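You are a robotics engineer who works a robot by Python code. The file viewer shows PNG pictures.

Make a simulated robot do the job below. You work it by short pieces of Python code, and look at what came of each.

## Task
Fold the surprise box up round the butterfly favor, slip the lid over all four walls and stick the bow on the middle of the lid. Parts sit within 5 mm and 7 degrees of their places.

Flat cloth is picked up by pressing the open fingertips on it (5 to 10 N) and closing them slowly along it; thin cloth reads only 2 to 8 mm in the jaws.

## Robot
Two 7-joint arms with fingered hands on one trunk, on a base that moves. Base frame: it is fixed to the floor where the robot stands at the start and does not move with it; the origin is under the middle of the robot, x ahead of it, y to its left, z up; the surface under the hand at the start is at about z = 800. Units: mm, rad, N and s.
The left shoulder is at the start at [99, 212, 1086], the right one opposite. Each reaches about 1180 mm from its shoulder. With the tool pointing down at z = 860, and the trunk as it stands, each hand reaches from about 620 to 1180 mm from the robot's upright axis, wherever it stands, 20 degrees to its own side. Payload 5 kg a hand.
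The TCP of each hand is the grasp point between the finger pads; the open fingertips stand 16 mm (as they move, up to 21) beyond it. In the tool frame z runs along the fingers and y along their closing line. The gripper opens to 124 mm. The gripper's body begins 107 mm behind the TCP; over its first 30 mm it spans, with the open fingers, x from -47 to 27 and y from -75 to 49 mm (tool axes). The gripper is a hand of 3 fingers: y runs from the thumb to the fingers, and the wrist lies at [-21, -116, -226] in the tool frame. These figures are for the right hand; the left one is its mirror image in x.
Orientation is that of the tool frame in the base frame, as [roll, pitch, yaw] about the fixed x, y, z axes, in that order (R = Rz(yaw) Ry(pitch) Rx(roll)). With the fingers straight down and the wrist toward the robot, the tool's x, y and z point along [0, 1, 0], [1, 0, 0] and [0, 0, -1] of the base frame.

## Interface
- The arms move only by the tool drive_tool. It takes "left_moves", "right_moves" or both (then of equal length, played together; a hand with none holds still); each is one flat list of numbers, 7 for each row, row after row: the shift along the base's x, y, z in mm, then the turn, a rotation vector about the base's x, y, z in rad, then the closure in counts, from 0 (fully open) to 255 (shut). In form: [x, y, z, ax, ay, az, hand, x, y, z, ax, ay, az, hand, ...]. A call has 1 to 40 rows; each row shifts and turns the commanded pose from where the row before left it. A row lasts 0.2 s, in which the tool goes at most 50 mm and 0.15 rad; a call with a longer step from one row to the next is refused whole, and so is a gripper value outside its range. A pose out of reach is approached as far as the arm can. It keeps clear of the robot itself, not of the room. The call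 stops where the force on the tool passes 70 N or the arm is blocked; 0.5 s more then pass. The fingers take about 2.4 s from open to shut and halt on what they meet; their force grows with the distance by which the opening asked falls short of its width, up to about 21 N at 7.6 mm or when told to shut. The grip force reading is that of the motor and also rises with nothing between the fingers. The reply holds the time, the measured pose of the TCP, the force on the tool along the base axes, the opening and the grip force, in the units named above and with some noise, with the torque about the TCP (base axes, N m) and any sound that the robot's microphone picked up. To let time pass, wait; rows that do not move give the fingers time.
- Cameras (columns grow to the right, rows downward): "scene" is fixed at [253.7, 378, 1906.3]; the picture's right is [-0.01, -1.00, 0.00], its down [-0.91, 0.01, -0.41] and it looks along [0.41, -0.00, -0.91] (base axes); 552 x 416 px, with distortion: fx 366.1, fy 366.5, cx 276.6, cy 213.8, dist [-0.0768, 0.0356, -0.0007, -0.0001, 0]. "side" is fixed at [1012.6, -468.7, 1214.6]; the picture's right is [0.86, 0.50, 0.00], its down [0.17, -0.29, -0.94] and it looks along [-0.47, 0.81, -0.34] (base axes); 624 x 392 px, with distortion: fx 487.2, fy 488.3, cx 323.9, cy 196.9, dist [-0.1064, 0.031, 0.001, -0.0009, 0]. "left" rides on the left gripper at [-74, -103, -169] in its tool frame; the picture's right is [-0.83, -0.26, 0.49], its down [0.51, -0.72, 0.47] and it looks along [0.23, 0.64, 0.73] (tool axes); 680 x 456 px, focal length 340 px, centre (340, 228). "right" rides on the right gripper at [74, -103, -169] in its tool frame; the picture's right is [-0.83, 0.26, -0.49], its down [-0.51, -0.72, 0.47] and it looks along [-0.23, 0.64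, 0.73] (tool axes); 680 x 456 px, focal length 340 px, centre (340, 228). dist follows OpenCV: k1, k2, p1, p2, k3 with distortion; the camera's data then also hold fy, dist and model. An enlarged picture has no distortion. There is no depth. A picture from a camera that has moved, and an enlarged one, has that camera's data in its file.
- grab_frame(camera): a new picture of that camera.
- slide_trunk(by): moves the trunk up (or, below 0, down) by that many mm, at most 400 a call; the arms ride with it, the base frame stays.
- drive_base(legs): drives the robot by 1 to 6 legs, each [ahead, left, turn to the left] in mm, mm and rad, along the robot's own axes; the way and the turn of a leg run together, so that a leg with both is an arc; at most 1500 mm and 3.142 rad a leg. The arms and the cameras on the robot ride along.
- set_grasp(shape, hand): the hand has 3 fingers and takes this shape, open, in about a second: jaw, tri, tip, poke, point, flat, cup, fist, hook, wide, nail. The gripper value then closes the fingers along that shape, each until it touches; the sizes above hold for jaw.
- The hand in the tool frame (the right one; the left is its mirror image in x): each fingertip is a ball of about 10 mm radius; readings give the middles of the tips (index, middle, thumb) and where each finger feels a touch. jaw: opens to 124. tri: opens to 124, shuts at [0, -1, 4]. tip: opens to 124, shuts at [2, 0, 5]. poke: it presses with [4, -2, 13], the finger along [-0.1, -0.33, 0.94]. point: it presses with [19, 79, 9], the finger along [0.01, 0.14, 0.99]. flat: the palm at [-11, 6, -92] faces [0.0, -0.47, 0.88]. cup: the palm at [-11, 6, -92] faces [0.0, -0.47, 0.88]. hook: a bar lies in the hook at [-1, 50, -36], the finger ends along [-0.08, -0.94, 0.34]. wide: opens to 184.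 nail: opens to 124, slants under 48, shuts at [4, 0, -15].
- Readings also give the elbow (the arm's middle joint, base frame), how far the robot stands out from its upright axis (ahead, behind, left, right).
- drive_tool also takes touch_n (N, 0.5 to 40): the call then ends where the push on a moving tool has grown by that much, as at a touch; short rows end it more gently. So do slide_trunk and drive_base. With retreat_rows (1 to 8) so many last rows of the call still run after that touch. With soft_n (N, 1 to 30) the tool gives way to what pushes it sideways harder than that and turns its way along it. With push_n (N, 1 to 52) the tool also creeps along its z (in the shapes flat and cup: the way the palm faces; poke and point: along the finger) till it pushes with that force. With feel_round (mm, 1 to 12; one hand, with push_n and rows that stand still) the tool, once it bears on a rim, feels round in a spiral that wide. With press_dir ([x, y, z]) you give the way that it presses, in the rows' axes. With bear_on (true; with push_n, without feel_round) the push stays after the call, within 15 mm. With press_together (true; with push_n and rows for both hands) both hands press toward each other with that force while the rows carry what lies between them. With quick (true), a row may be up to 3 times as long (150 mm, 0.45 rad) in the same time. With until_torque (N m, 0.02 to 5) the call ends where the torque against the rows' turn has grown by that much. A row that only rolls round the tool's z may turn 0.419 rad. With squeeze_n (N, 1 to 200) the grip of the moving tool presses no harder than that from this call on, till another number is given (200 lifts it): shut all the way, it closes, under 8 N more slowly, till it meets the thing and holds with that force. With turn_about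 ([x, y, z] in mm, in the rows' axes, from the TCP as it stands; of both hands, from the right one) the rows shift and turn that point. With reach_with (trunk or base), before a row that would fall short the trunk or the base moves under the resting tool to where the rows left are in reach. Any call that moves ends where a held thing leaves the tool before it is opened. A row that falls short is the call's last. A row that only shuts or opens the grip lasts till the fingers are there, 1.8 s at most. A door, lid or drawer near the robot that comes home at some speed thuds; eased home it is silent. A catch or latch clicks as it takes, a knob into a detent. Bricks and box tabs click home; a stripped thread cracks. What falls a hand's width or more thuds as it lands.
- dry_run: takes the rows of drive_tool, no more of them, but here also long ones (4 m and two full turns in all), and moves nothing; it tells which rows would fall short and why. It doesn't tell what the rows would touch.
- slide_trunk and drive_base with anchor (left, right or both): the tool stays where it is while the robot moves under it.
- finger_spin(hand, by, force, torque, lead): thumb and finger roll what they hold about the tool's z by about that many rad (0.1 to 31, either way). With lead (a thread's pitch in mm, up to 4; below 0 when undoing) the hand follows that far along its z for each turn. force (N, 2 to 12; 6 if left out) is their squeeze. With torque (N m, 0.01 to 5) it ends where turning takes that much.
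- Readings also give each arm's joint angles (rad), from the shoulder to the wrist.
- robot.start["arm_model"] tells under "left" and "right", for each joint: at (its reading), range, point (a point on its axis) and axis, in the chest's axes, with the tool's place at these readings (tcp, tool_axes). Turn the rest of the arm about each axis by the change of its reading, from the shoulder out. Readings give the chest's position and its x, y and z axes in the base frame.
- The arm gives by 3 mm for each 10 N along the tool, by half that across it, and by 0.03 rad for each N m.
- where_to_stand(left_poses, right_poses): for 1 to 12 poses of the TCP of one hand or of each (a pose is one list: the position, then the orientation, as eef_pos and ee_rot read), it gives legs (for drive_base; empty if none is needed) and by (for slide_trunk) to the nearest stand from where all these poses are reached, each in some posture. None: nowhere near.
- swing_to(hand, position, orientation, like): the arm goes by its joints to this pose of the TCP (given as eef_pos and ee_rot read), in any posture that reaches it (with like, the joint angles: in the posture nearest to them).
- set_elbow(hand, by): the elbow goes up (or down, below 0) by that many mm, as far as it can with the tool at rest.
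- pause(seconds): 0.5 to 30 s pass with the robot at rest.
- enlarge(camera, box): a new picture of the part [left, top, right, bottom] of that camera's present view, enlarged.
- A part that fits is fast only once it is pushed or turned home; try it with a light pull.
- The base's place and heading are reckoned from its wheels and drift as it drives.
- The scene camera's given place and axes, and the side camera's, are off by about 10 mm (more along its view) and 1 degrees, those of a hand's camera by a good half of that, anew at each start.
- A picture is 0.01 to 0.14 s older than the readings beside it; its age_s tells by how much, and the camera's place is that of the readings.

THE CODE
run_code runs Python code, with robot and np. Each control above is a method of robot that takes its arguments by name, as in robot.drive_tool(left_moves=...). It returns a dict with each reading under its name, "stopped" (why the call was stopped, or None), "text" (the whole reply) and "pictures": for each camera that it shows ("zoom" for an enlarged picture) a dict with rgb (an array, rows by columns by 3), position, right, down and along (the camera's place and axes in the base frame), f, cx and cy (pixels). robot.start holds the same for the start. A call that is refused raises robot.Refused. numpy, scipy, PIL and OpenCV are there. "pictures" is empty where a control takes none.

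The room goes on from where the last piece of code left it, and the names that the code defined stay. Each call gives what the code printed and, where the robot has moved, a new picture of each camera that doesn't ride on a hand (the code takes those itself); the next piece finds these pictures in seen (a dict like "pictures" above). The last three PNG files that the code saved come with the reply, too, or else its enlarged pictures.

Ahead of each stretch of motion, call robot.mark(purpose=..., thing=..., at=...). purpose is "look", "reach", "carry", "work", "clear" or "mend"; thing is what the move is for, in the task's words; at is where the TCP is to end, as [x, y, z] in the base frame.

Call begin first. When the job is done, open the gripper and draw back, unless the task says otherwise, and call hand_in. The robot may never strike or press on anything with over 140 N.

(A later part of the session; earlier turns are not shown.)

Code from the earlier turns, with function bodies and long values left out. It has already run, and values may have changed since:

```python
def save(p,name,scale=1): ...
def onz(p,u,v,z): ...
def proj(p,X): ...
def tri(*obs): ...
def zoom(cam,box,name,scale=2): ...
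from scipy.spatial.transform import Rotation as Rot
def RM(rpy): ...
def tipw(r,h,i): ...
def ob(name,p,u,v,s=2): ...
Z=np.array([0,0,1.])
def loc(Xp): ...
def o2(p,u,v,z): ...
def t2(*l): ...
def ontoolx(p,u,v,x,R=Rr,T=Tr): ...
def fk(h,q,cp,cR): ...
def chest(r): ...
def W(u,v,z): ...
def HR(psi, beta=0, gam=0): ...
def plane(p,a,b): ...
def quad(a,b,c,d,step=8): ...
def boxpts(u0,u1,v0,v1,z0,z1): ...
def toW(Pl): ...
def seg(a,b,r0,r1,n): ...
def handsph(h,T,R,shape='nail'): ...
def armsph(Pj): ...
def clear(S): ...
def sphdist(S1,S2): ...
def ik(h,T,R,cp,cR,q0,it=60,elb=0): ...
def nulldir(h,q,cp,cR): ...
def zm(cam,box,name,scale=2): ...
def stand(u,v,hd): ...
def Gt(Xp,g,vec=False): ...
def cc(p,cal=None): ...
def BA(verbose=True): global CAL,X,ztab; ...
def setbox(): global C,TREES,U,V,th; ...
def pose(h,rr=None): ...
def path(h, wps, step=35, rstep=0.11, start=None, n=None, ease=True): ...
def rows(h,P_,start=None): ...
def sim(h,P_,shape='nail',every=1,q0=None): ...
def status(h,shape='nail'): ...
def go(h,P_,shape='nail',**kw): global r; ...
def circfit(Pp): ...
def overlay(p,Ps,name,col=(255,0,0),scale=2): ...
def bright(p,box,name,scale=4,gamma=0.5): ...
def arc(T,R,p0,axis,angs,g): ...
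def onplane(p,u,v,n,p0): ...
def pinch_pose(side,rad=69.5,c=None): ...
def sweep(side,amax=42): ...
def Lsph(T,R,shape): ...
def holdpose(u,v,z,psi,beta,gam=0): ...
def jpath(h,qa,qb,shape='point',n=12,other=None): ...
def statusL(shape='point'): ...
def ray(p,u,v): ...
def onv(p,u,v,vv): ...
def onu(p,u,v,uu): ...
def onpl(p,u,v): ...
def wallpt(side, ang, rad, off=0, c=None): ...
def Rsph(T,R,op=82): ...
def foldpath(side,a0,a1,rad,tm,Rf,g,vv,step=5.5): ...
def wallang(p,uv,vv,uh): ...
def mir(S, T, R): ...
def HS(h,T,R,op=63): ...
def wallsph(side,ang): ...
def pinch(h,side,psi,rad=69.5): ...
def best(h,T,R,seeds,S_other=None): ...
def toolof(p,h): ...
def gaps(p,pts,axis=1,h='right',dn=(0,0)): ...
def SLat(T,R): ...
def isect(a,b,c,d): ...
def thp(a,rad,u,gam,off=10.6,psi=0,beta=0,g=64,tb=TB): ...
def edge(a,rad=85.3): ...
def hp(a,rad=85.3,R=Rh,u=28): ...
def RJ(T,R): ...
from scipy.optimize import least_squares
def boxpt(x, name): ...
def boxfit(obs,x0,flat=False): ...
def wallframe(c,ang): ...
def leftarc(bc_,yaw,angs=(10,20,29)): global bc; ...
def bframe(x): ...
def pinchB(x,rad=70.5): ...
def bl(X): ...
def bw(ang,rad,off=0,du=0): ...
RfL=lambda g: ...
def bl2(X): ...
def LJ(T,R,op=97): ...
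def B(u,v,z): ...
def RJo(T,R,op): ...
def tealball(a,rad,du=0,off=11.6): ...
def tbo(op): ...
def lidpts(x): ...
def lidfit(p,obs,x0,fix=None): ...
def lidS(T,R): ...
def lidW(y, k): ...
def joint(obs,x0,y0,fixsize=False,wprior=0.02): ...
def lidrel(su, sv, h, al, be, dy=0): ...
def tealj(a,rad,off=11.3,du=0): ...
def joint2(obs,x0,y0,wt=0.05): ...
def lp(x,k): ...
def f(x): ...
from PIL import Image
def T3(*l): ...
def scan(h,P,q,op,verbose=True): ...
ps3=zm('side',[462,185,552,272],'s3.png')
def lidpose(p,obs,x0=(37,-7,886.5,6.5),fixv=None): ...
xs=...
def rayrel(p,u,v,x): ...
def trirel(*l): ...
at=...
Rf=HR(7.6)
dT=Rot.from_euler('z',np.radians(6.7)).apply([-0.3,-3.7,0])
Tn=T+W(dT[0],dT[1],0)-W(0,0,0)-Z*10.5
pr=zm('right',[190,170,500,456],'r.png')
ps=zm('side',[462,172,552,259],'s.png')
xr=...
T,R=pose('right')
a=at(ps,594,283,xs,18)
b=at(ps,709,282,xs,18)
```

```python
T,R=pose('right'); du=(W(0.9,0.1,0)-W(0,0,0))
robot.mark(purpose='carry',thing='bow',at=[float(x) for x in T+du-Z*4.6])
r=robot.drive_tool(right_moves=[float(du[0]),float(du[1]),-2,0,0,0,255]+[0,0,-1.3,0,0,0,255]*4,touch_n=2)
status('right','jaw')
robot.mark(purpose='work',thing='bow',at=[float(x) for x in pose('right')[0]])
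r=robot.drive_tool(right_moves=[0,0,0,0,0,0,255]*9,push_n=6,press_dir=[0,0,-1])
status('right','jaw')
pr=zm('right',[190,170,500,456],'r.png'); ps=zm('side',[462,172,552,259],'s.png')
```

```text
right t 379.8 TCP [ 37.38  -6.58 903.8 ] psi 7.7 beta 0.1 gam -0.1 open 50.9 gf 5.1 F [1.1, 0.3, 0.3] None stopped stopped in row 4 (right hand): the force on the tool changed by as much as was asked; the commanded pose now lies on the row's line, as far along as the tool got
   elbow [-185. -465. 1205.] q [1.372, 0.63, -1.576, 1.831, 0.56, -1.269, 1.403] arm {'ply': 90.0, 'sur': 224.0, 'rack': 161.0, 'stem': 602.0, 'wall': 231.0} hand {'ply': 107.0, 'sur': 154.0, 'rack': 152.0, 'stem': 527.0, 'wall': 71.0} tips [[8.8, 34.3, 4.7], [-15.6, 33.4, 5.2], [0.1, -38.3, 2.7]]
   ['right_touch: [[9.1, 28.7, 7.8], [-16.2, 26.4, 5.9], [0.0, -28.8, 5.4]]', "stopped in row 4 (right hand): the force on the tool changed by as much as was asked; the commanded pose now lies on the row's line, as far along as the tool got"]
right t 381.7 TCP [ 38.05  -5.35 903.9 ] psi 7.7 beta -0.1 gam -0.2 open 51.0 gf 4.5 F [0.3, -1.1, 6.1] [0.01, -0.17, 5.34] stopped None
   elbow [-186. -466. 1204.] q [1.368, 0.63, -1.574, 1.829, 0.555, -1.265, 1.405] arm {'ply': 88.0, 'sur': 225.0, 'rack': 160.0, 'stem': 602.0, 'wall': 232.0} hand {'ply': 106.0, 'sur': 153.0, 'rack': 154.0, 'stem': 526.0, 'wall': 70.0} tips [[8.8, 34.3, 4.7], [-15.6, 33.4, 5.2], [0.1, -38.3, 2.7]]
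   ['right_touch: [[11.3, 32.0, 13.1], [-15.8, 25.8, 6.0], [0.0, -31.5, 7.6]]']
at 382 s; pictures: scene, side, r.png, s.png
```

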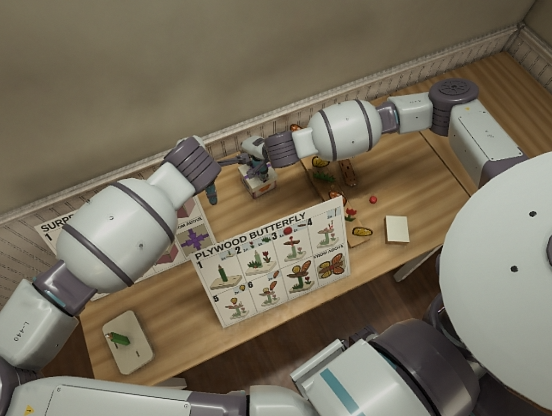

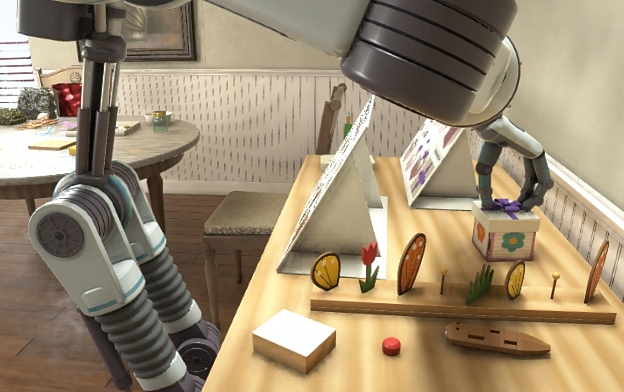

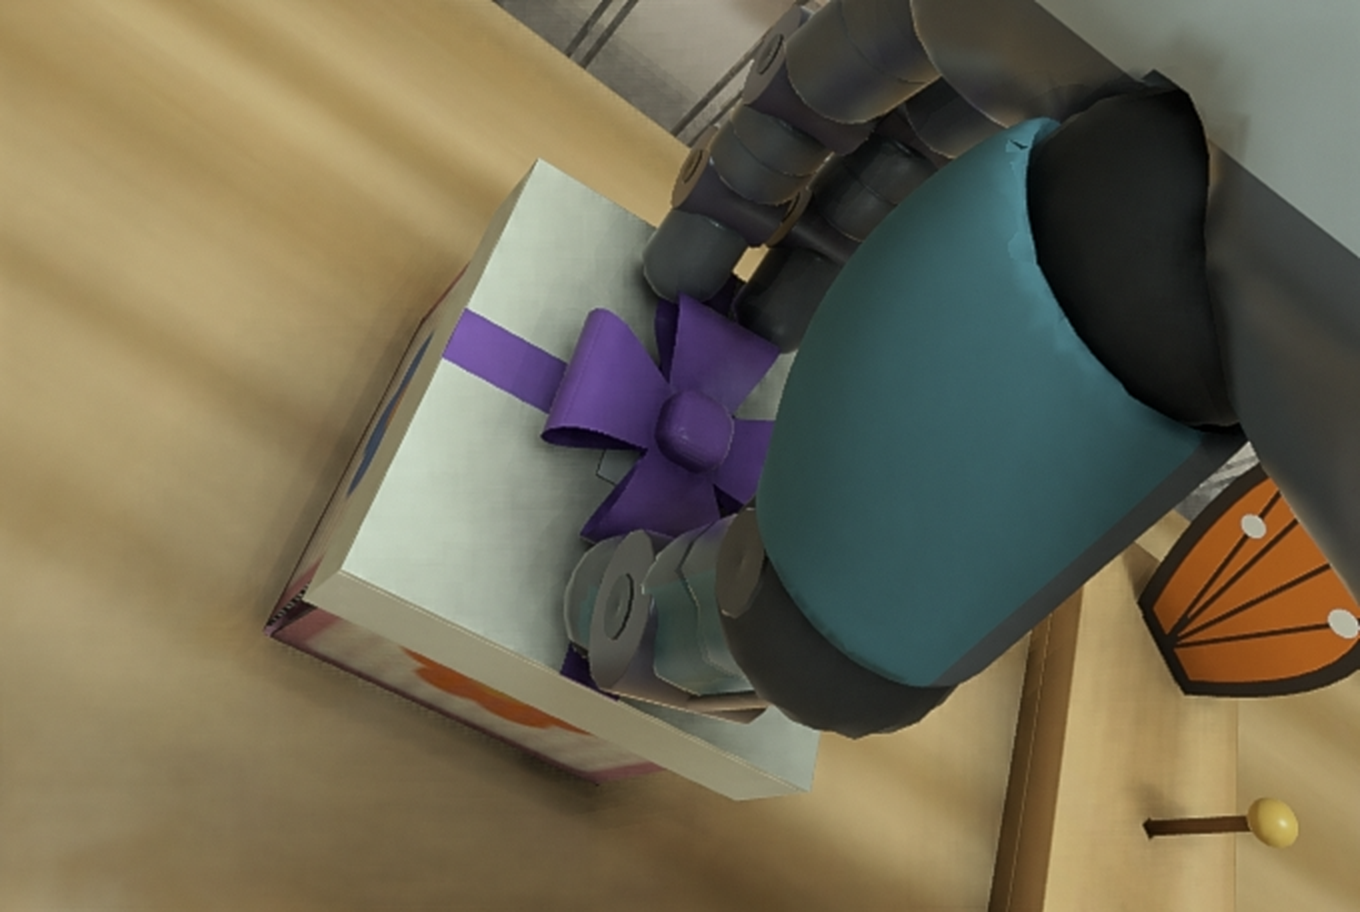

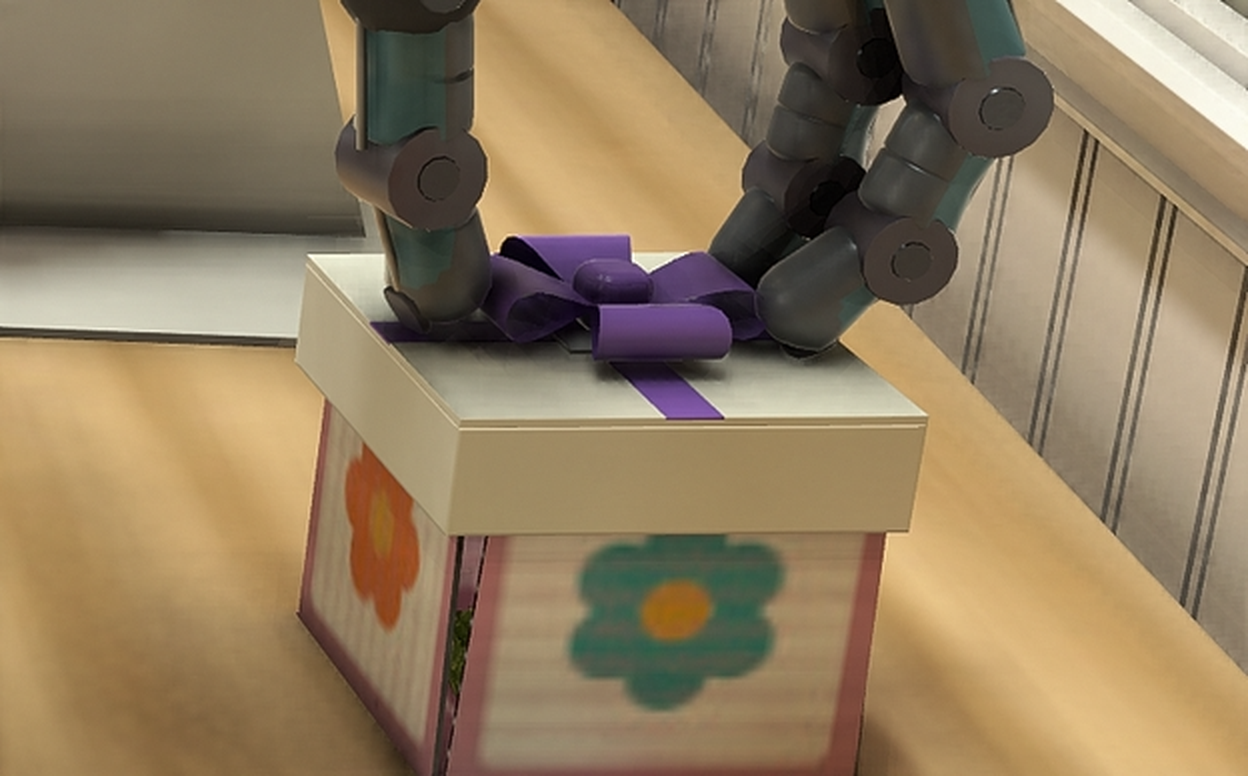

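```python
T,R=pose('right'); R=HR(7.7)
KN=W(37.6,-6.0,903.9)+R@np.array([-4,-1.5,0])   # knot axis in the readings' frame
Th=KN-R@np.array([0,-43.3,0])+Z*21
robot.mark(purpose='work',thing='bow',at=[float(x) for x in Th-Z*6])
P=[(T+Z*1.6,R,120),(T+Z*1.6,R,120),(T+Z*2,R,120)]+path('right',[(T+Z*21+(Th-T)*np.array([.08,.08,0]),R,120),(T+Z*24+(Th-T)*np.array([.55,.55,0]),R,120),(Th,R,120)],n=6,start=(T+Z*2,R))
P=[(a,b,120) for a,b,g in P]
for a,b,g in P: print(loc(a))
go('right',P,'jaw')
pr=zm('right',[190,170,500,456],'r.png'); ps=zm('side',[462,172,552,259],'s.png')
```

```text
[ 38.05  -5.35 905.5 ]
[ 38.05  -5.35 905.5 ]
[ 38.05  -5.35 905.9 ]
[ 38.08  -5.35 907.11]
[ 38.28  -5.34 909.99]
[ 38.85  -5.33 914.56]
[ 39.97  -5.3  920.09]
[ 43.26  -5.22 925.61]
[ 79.56  -4.36 924.9 ]
right t 384.7 TCP [ 81.15  -6.53 920.7 ] psi 7.5 beta 0.2 gam 0.1 open 65.7 gf 0.0 F [-0.2, 0.3, -0.1] None stopped None
   elbow [-179. -459. 1217.] q [1.401, 0.609, -1.552, 1.738, 0.618, -1.23, 1.33] arm {'ply': 125.0, 'sur': 216.0, 'rack': 184.0, 'stem': 619.0, 'wall': 191.0} hand {'ply': 154.0, 'sur': 139.0, 'rack': 156.0, 'stem': 546.0, 'wall': 27.0} tips [[8.2, 43.0, 4.5], [-16.1, 41.7, 5.1], [0.8, -43.8, 4.4]]
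at 385 s; pictures: scene, side, r.png, s.png
```

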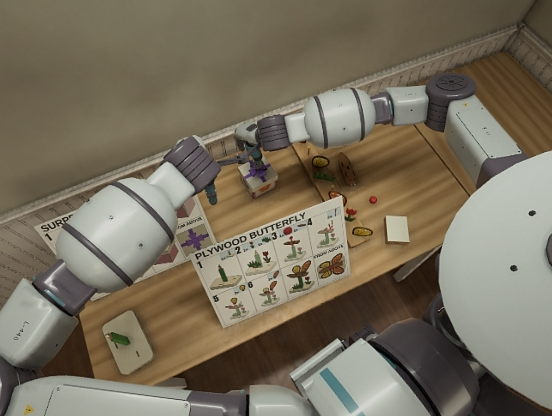

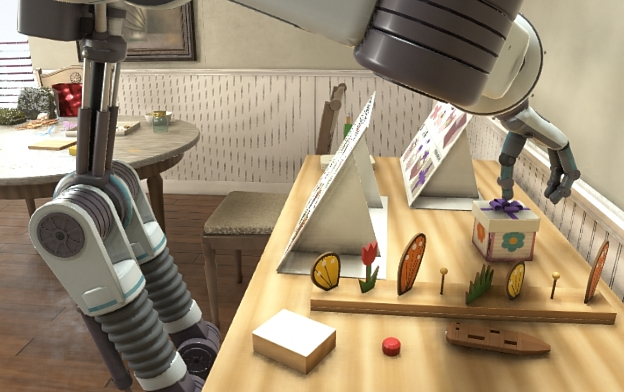

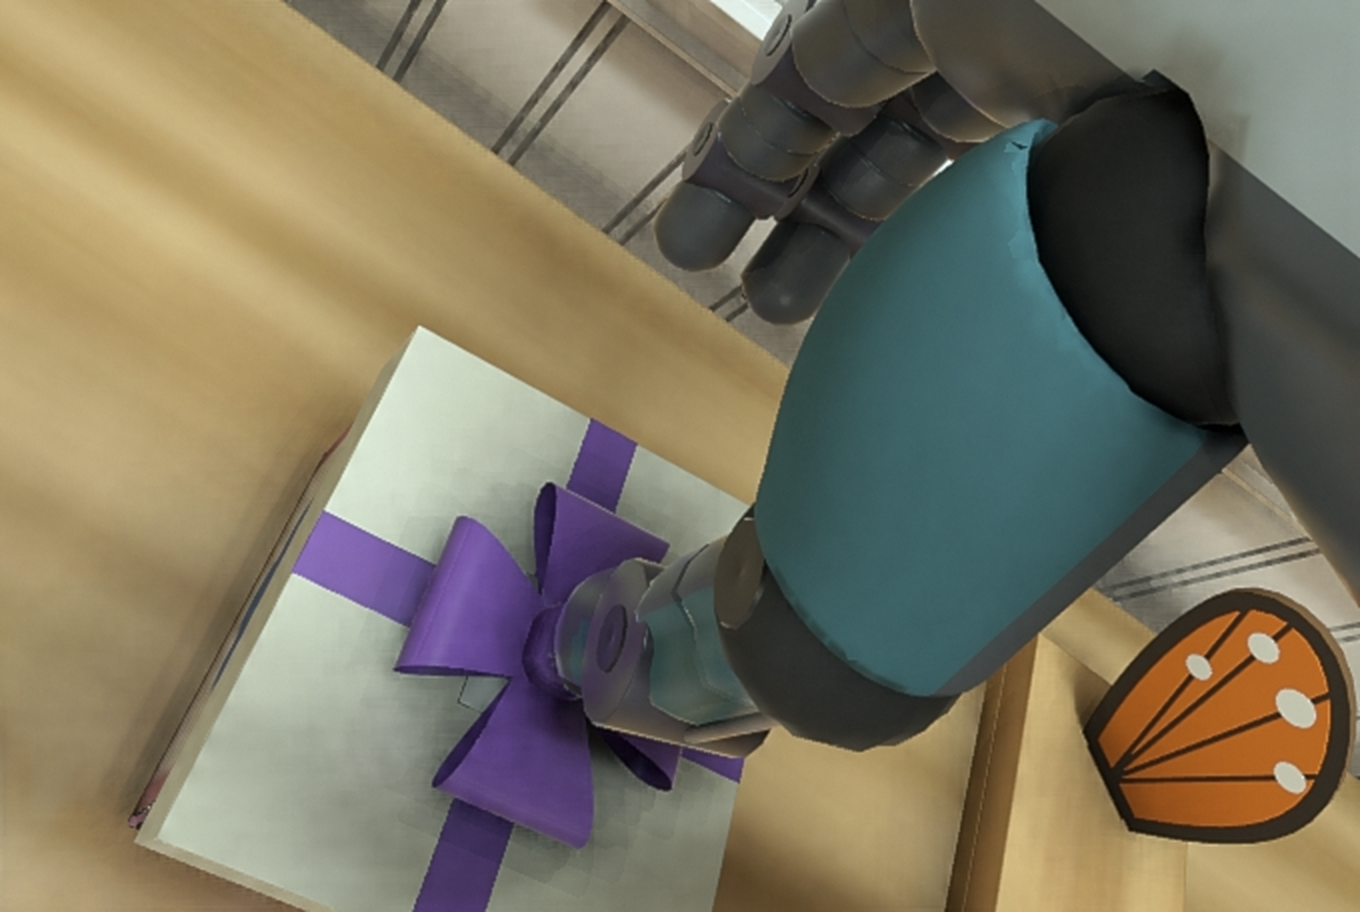

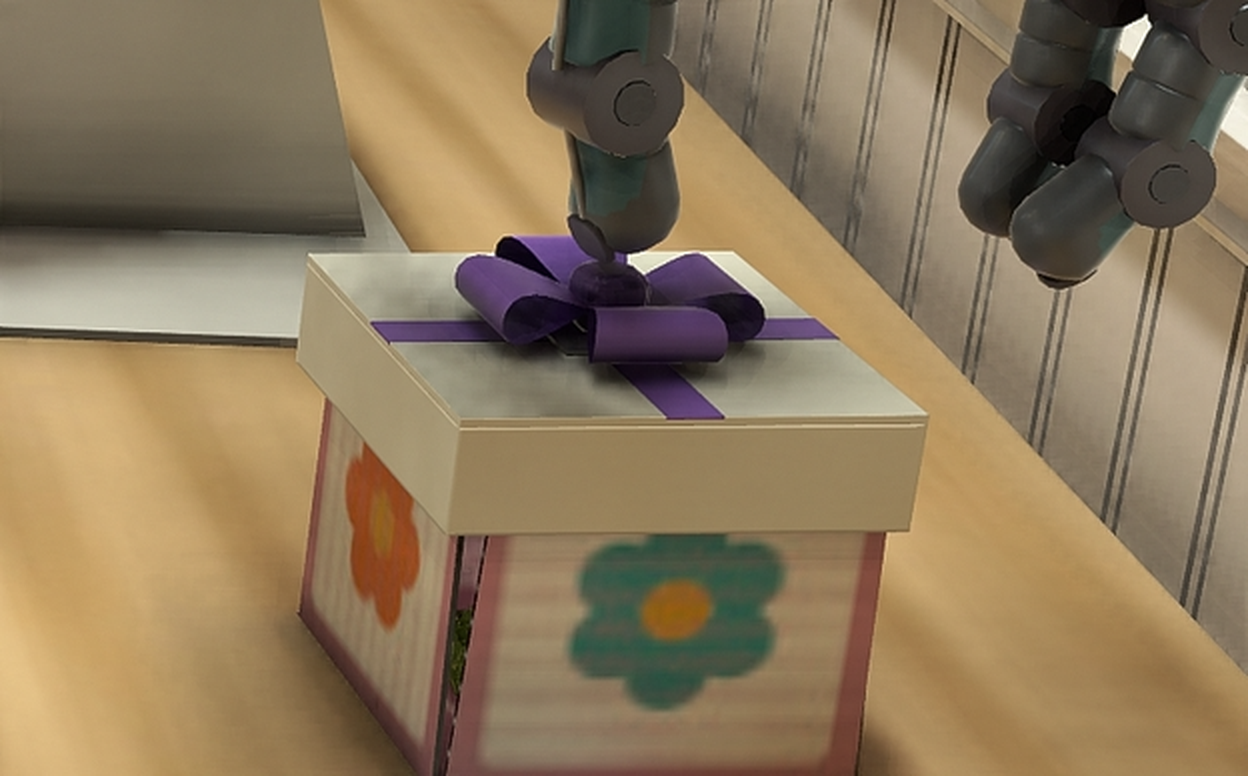

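```python
xr=lidpose(pr,{(-1,1,1):(160,838),(1,1,1):(419,326),(0,1,1):(308,542),(1,0,1):(614,432),(-1,1,0):(135,842)})
xs=lidpose(ps,{(-1,1,1):(309,254),(-1,-1,1):(460,423),(1,-1,1):(930,415),(-1,-1,0):(450,537),(1,-1,0):(910,530),(-1,1,0):(297,360),(1,1,1):(735,252)},fixv=-7)
print('knot side z=11.8',at(ps,608,284,xs,11.8))
print('pad corners',at(pr,458,703,xr,0.8),at(ps,567,354,xs,0.8))
print('thumb',trirel((pr,610,640,xr),(ps,625,198,xs)))
T_,R_=toolof(pr,'right'); X=loc(T_+R_@np.array([0.8+1.9,-43.8-3.0,4.4])); print(Rot.from_euler('z',-np.radians(xr[3])).apply(X-xr[:3]))
```

```text
right [ 36.18  -8.65 887.91   6.68] 0.85
side [ 36.56  -7.01 886.64   6.61] 2.05
knot side z=11.8 [-1.9 -2.5 11.8]
pad corners [-14.13  11.59   0.8 ] [-14.13 -15.04   0.8 ]
thumb (array([-1.25, -1.14, 30.45]), [np.float64(1.0), np.float64(1.0)])
[-2.2  -0.7  29.67]
at 385 s; pictures: none, as the robot has not moved
```

```python
T,R=pose('right')
robot.mark(purpose='work',thing='bow',at=[float(x) for x in T-Z*4])
r=robot.drive_tool(right_moves=[0,0,0,0,0,0,120]*18,push_n=9,press_dir=[0,0,-1])
status('right','jaw'); print(r['text'][-400:])
pr=zm('right',[190,170,500,456],'r.png'); ps=zm('side',[462,172,552,259],'s.png')
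```

```text
right t 388.6 TCP [ 81.23  -5.14 916.  ] psi 7.7 beta 0.6 gam -0.1 open 65.3 gf 0.0 F [0.0, -0.6, 9.2] [0.01, -0.22, 8.01] stopped None
   elbow [-175. -453. 1215.] q [1.395, 0.602, -1.548, 1.724, 0.623, -1.225, 1.319] arm {'ply': 127.0, 'sur': 213.0, 'rack': 183.0, 'stem': 618.0, 'wall': 187.0} hand {'ply': 154.0, 'sur': 137.0, 'rack': 157.0, 'stem': 545.0, 'wall': 27.0} tips [[8.2, 43.0, 4.5], [-16.1, 41.7, 5.1], [0.3, -43.7, 3.1]]
   ['right_touch: [-, -, [5.5, -50.1, 15.7]]']
 0.602, -1.548, 1.724, 0.623, -1.225, 1.319]
right_elbow: [881.7, -54.9, 1214.9]
right joints allow a turn about the tool's z of: [2.094, -3.84]
trunk travel left (down, up): [-545.0, 18.0]
robot x, y, heading: [290.2, 97.9, 0.586]
stands out: [817.0, 260.0, 668.0, 531.0]
chest position: [291.1, 100.2, 1367.3]
chest axes: [[0.8195, 0.5404, -0.1907], [-0.5505, 0.8348, 0.0], [0.1592, 0.105, 0.9816]]
at 389 s; pictures: scene, side, r.png, s.png
```

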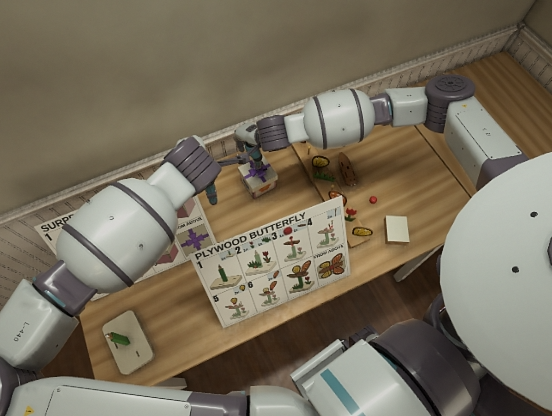

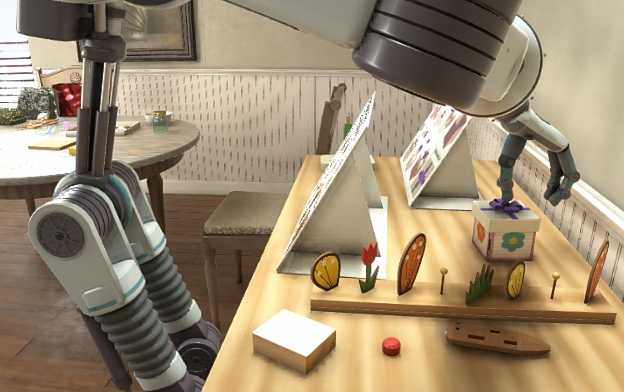

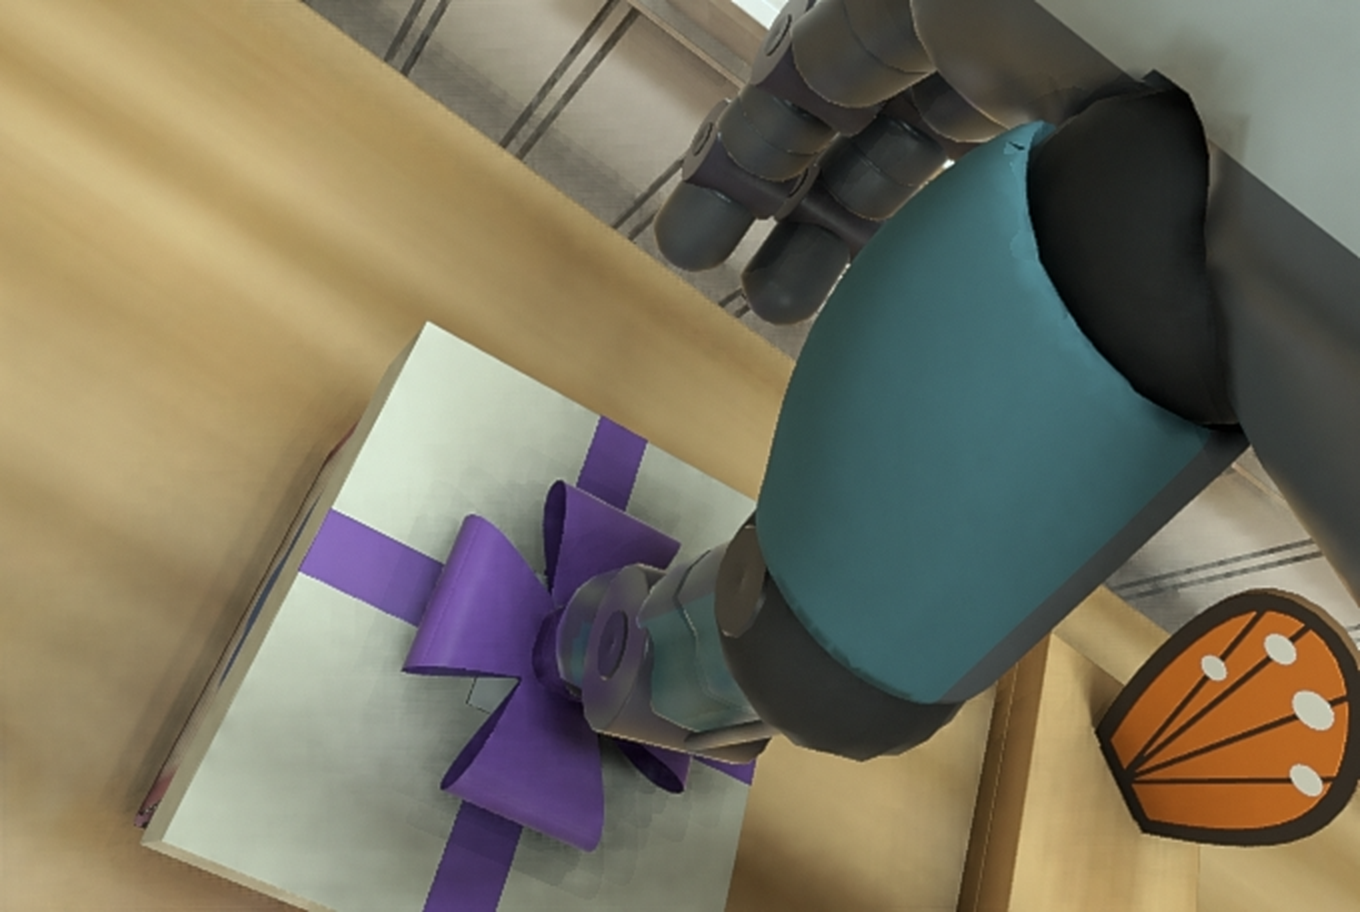

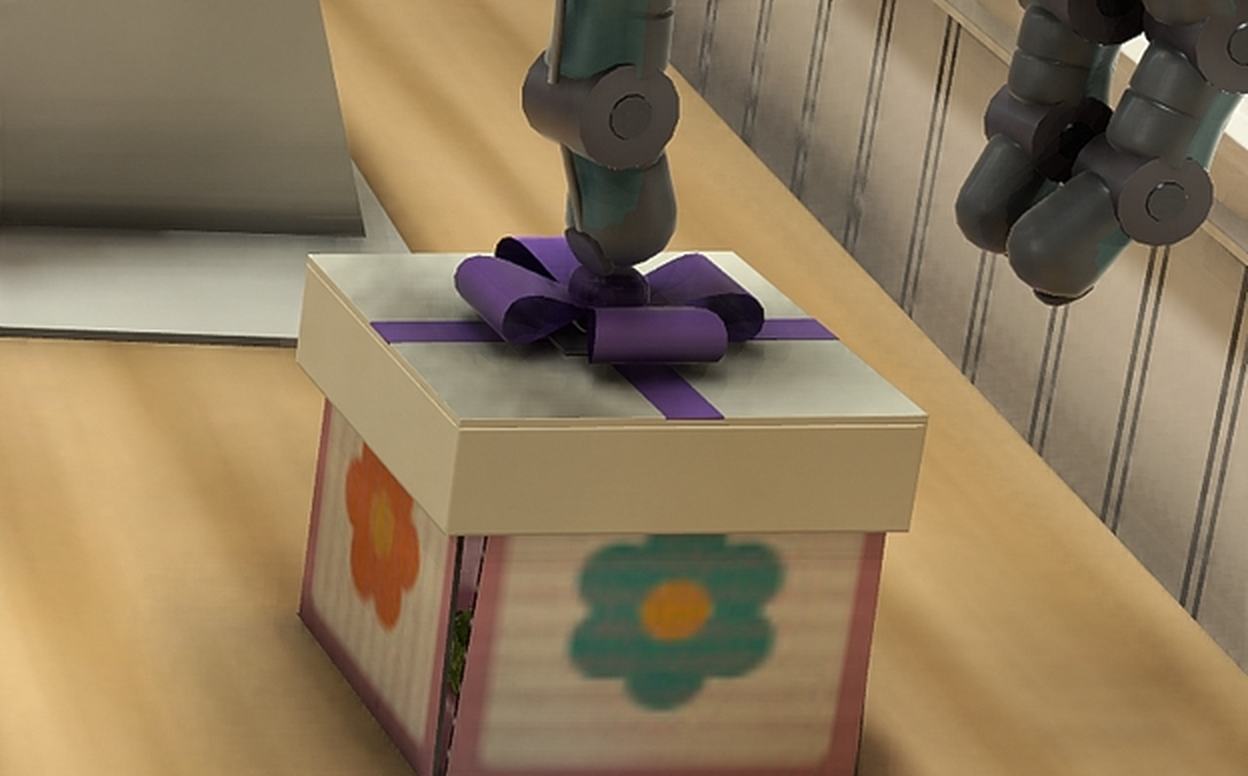

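```python
ps_before=ps; pr_before=pr
pc_before=zm('scene',[232,148,287,198],'c0.png')
T,R=pose('right'); R=HR(7.7); vv=W(*Rot.from_euler('z',np.radians(6.7)).apply([0,1,0]))-W(0,0,0)
T0=np.array([T[0],T[1],0.])
P=[(T0+Z*921,R,120),(T0+Z*925-vv*8,R,120),(T0+Z*925-vv*28,R,120),(T0+Z*921-vv*43,R,120),(T0+Z*912-vv*46,R,120),(T0+Z*906.8-vv*45,R,120),(T0+Z*906.8-vv*41.5,R,120),(T0+Z*906.8-vv*39,R,120),(T0+Z*906.8-vv*37.3,R,120)]
robot.mark(purpose='work',thing='bow',at=[float(x) for x in P[-1][0]])
go('right',P,'jaw')
pr=zm('right',[190,170,500,456],'r.png'); ps=zm('side',[462,172,552,259],'s.png'); pc=zm('scene',[232,148,287,198],'c.png')
```

```text
right t 390.7 TCP [ 84.01 -43.34 902.9 ] psi 7.7 beta -0.3 gam 0.4 open 65.8 gf 0.0 F [0.2, 0.3, 2.6] None stopped None
   elbow [-193. -483. 1210.] q [1.374, 0.672, -1.55, 1.752, 0.59, -1.183, 1.309] arm {'ply': 123.0, 'sur': 247.0, 'rack': 168.0, 'stem': 650.0, 'wall': 189.0} hand {'ply': 150.0, 'sur': 171.0, 'rack': 117.0, 'stem': 576.0, 'wall': 25.0} tips [[8.2, 43.0, 4.5], [-16.1, 41.7, 5.1], [-0.6, -43.7, 3.7]]
   ['right_touch: [-, -, [4.3, -49.1, 16.1]]']
at 391 s; pictures: scene, side, r.png, s.png, c.png
```

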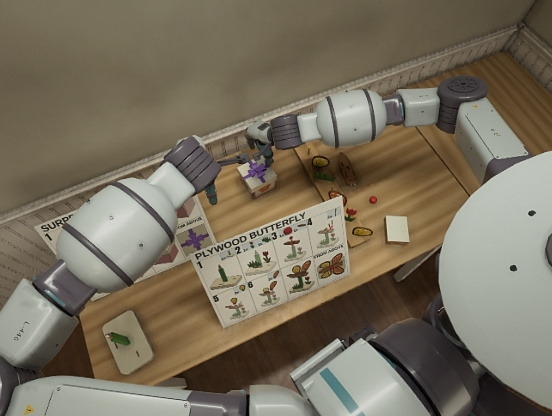

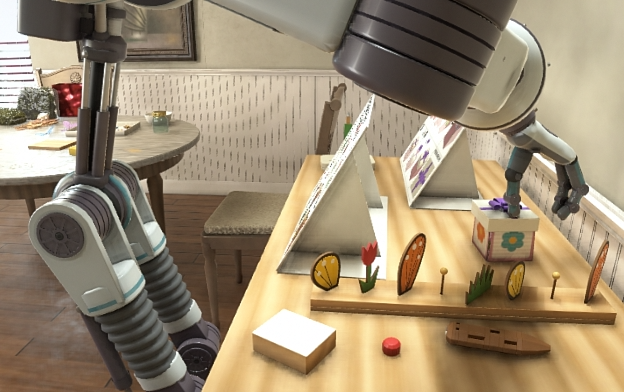

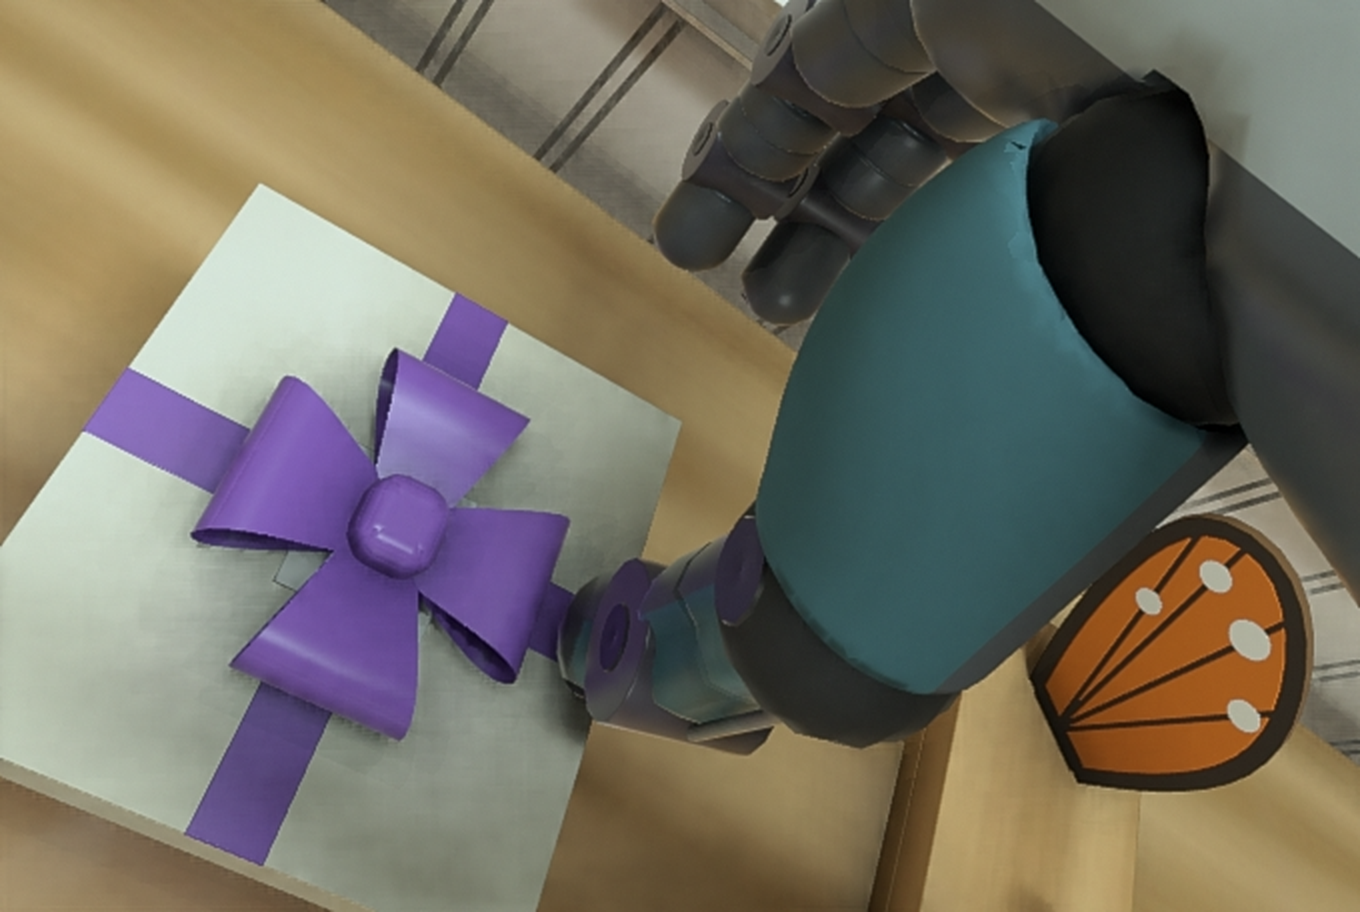

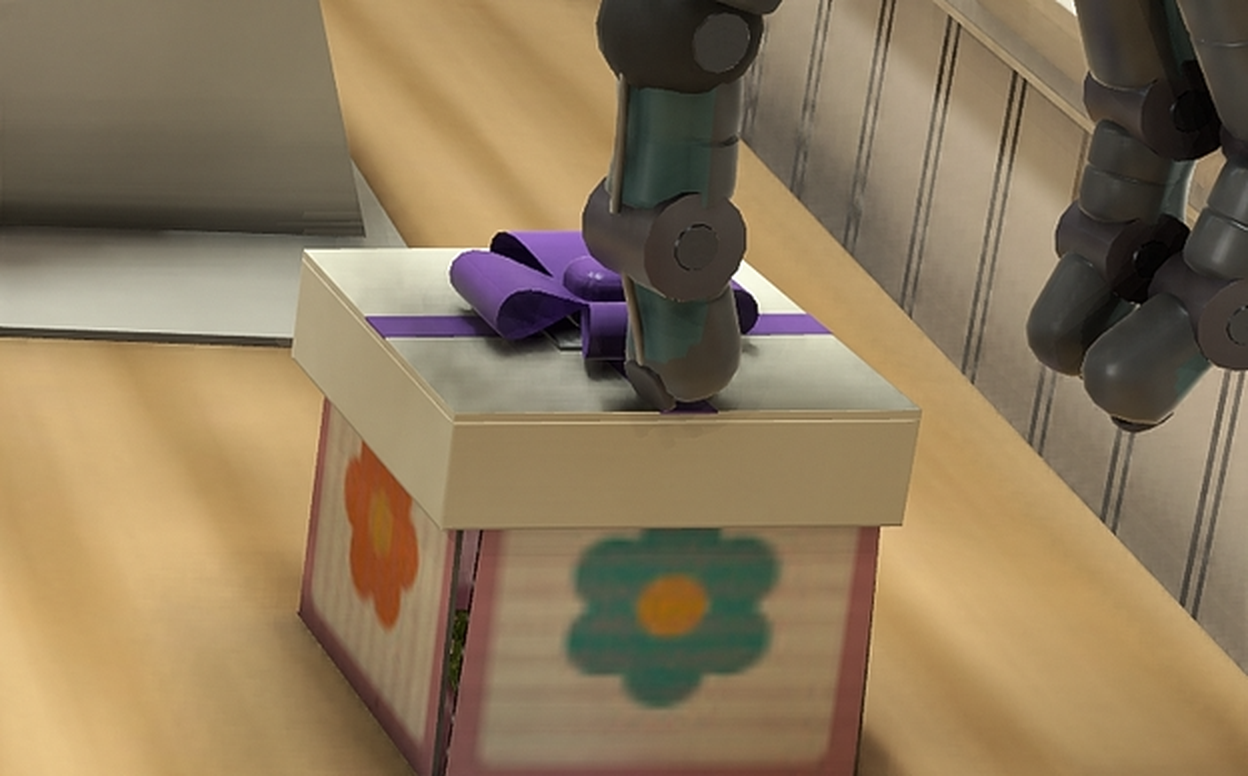

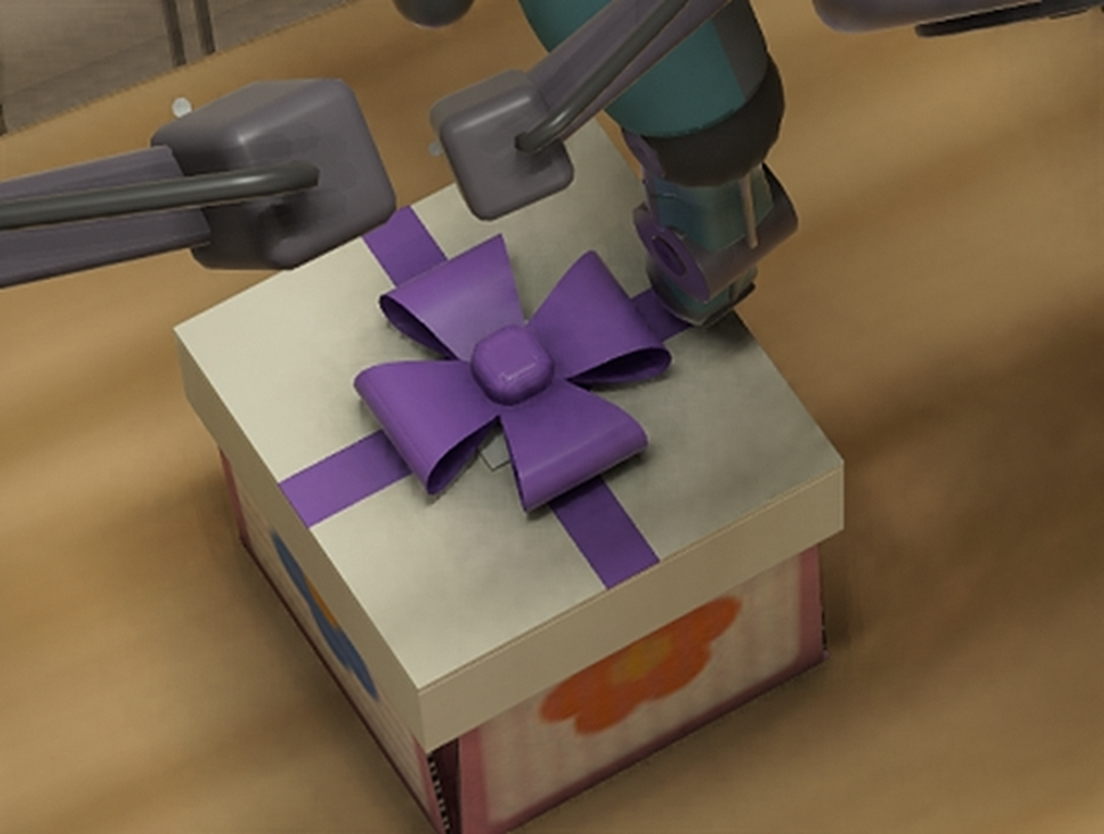

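```python
psb=zm('side',[462,185,552,272],'sb.png'); pcb=zm('scene',[228,150,290,206],'cb.png')
xs2=lidpose(ps,{(-1,1,1):(304,250),(-1,-1,1):(454,417),(1,-1,1):(921,409),(-1,-1,0):(444,530),(1,-1,0):(901,524),(-1,1,0):(292,355)},fixv=-3.5)
xc=lidpose(pc,{(1,1,1):(174,328),(-1,1,1):(418,686),(-1,-1,1):(843,461),(-1,1,0):(428,752),(-1,-1,0):(843,528)})
pc_before['rgb'].shape; save(pc_before,'c0.png') if False else Image.fromarray(pc_before['rgb']).resize((1104,834),Image.LANCZOS).save('c0.png')
```

```text
side [ 36.    -3.49 886.47   6.74] 1.89
scene [ 37.15  -6.39 883.7    6.56] 0.64
at 391 s; pictures: sb.png, cb.png, c0.png
```

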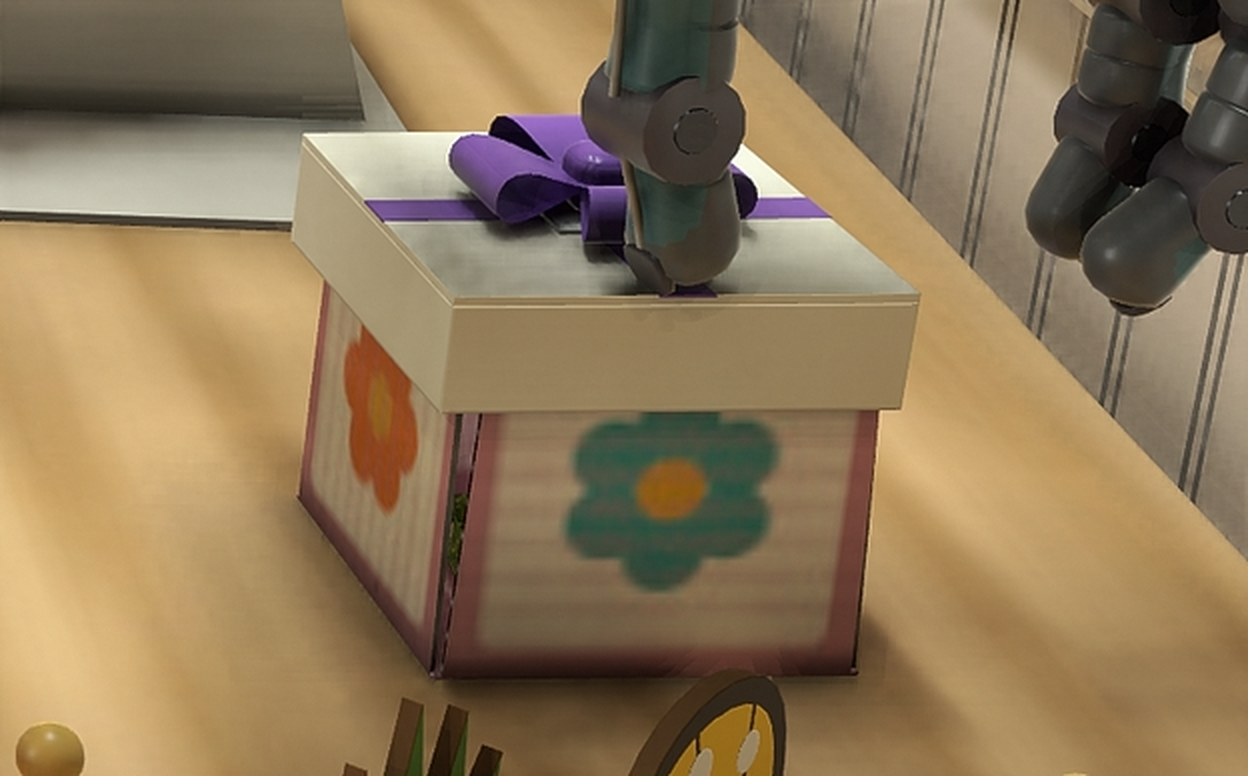

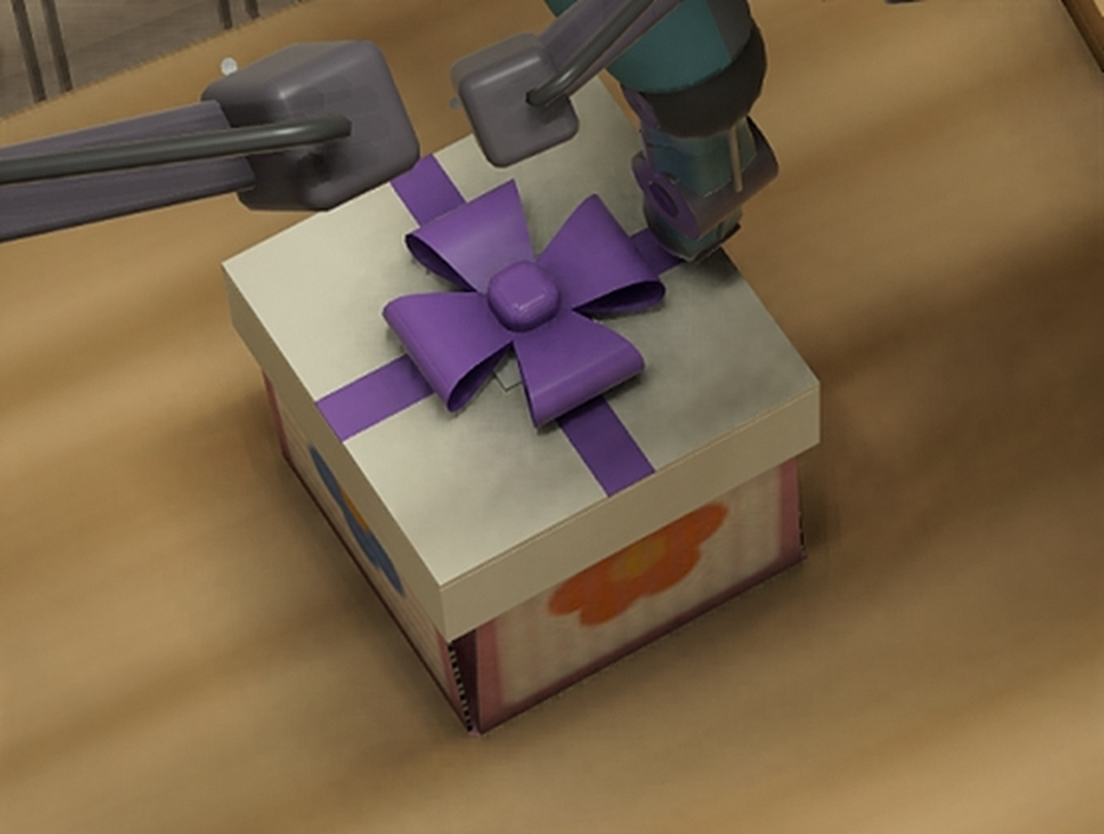

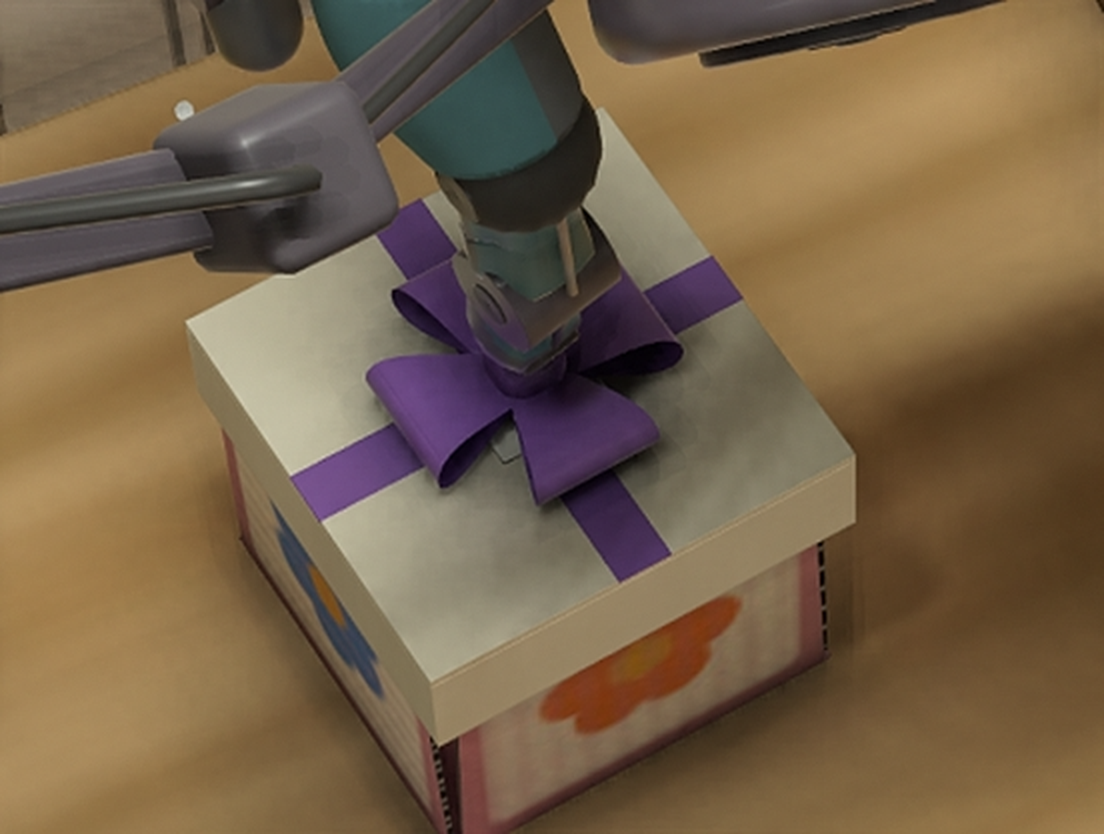

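```python
def sq(p,obs,z,half):
    c=cc(p)
    def f(x):
        e=[]
        for k,uv in obs.items():
            q=Rot.from_euler('z',np.radians(x[2])).apply([k[0]*x[3],k[1]*x[3],0]); e+=list(proj(c,W(x[0]+q[0],x[1]+q[1],z))-np.array(uv)/2)
        return e
    s=least_squares(f,[37,-7,6.5,half]); return s.x.round(2),np.abs(s.fun).max().round(2)
print('scene base',sq(pcb,{(-1,1):(476,734),(-1,-1):(806,558),(1,1):(286,458)},800.5,45))
print('side base',sq(psb,{(-1,1):(299,498),(-1,-1):(436,678),(1,-1):(857,675)},800.5,45))
for z in (885,886.5,888):
    print(z,'scene lid now',sq(pcb,{(1,1):(222,265),(-1,1):(441,585),(-1,-1):(820,384)},z,48)[0],'before',sq(pc_before,{(1,1):(186,322),(-1,1):(431,681),(-1,-1):(855,454),(1,-1):(603,107)},z,48)[0],
      'side now',sq(psb,{(-1,1):(303,133),(-1,-1):(453,299),(1,-1):(920,293)},z,48)[0],'before',sq(ps3,{(-1,1):(307,137),(-1,-1):(458,305),(1,-1):(927,299),(1,1):(732,135)},z,48)[0])
```

```text
scene base (array([37.39, -8.24,  6.85, 44.5 ]), np.float64(1.41))
side base (array([38.7 , -9.43,  6.58, 45.07]), np.float64(0.45))
885 scene lid now [35.94 -5.97  6.55 48.33] before [36.65 -8.85  6.57 48.35] side now [37.02  0.16  6.46 48.69] before [37.41 -2.69  6.44 48.78]
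886.5 scene lid now [35.05 -5.66  6.55 48.26] before [35.76 -8.54  6.57 48.28] side now [35.77 -3.85  6.46 48.46] before [36.17 -6.69  6.44 48.56]
888 scene lid now [34.16 -5.34  6.55 48.18] before [34.87 -8.22  6.57 48.21] side now [34.53 -7.87  6.46 48.24] before [ 34.92 -10.7    6.44  48.34]
at 391 s; pictures: none, as the robot has not moved
```

```python
T,R=pose('right'); R=HR(7.7); uu=W(*Rot.from_euler('z',np.radians(6.7)).apply([1,0,0]))-W(0,0,0)
Te=W(38.0,-10.7,T[2]+5.0)
P=[(T-vv*1.5,R,120),(T-vv*3.2,R,120),(T-vv*3.2,R,120),(T-vv*3.2+Z*5,R,118),(T-vv*3.2+Z*18,R,114)]
A=P[-1][0]
for f,z in ((0.2,26),(0.55,28),(0.88,26),(1,18),(1,10),(1,6.5),(1,5.0)):
    q=A+(Te-A)*f; q[2]=T[2]+z; P.append((q,R,110))
robot.mark(purpose='mend',thing='lid',at=[float(x) for x in Te])
go('right',P,'jaw')
pr=zm('right',[190,170,500,456],'r.png'); ps=zm('side',[462,185,552,272],'s.png'); pc=zm('scene',[228,150,290,206],'c.png')
```

```text
right t 393.4 TCP [ 38.69 -10.24 908.1 ] psi 7.7 beta -0.1 gam 0.2 open 70.7 gf 0.0 F [-1.1, 0.1, 0.3] None stopped None
   elbow [-189. -467. 1206.] q [1.36, 0.639, -1.559, 1.836, 0.555, -1.272, 1.389] arm {'ply': 90.0, 'sur': 229.0, 'rack': 162.0, 'stem': 606.0, 'wall': 233.0} hand {'ply': 108.0, 'sur': 157.0, 'rack': 150.0, 'stem': 531.0, 'wall': 70.0} tips [[8.6, 44.2, 5.1], [-15.4, 44.9, 4.7], [-0.1, -47.2, 4.0]]
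at 393 s; pictures: scene, side, r.png, s.png, c.png
```

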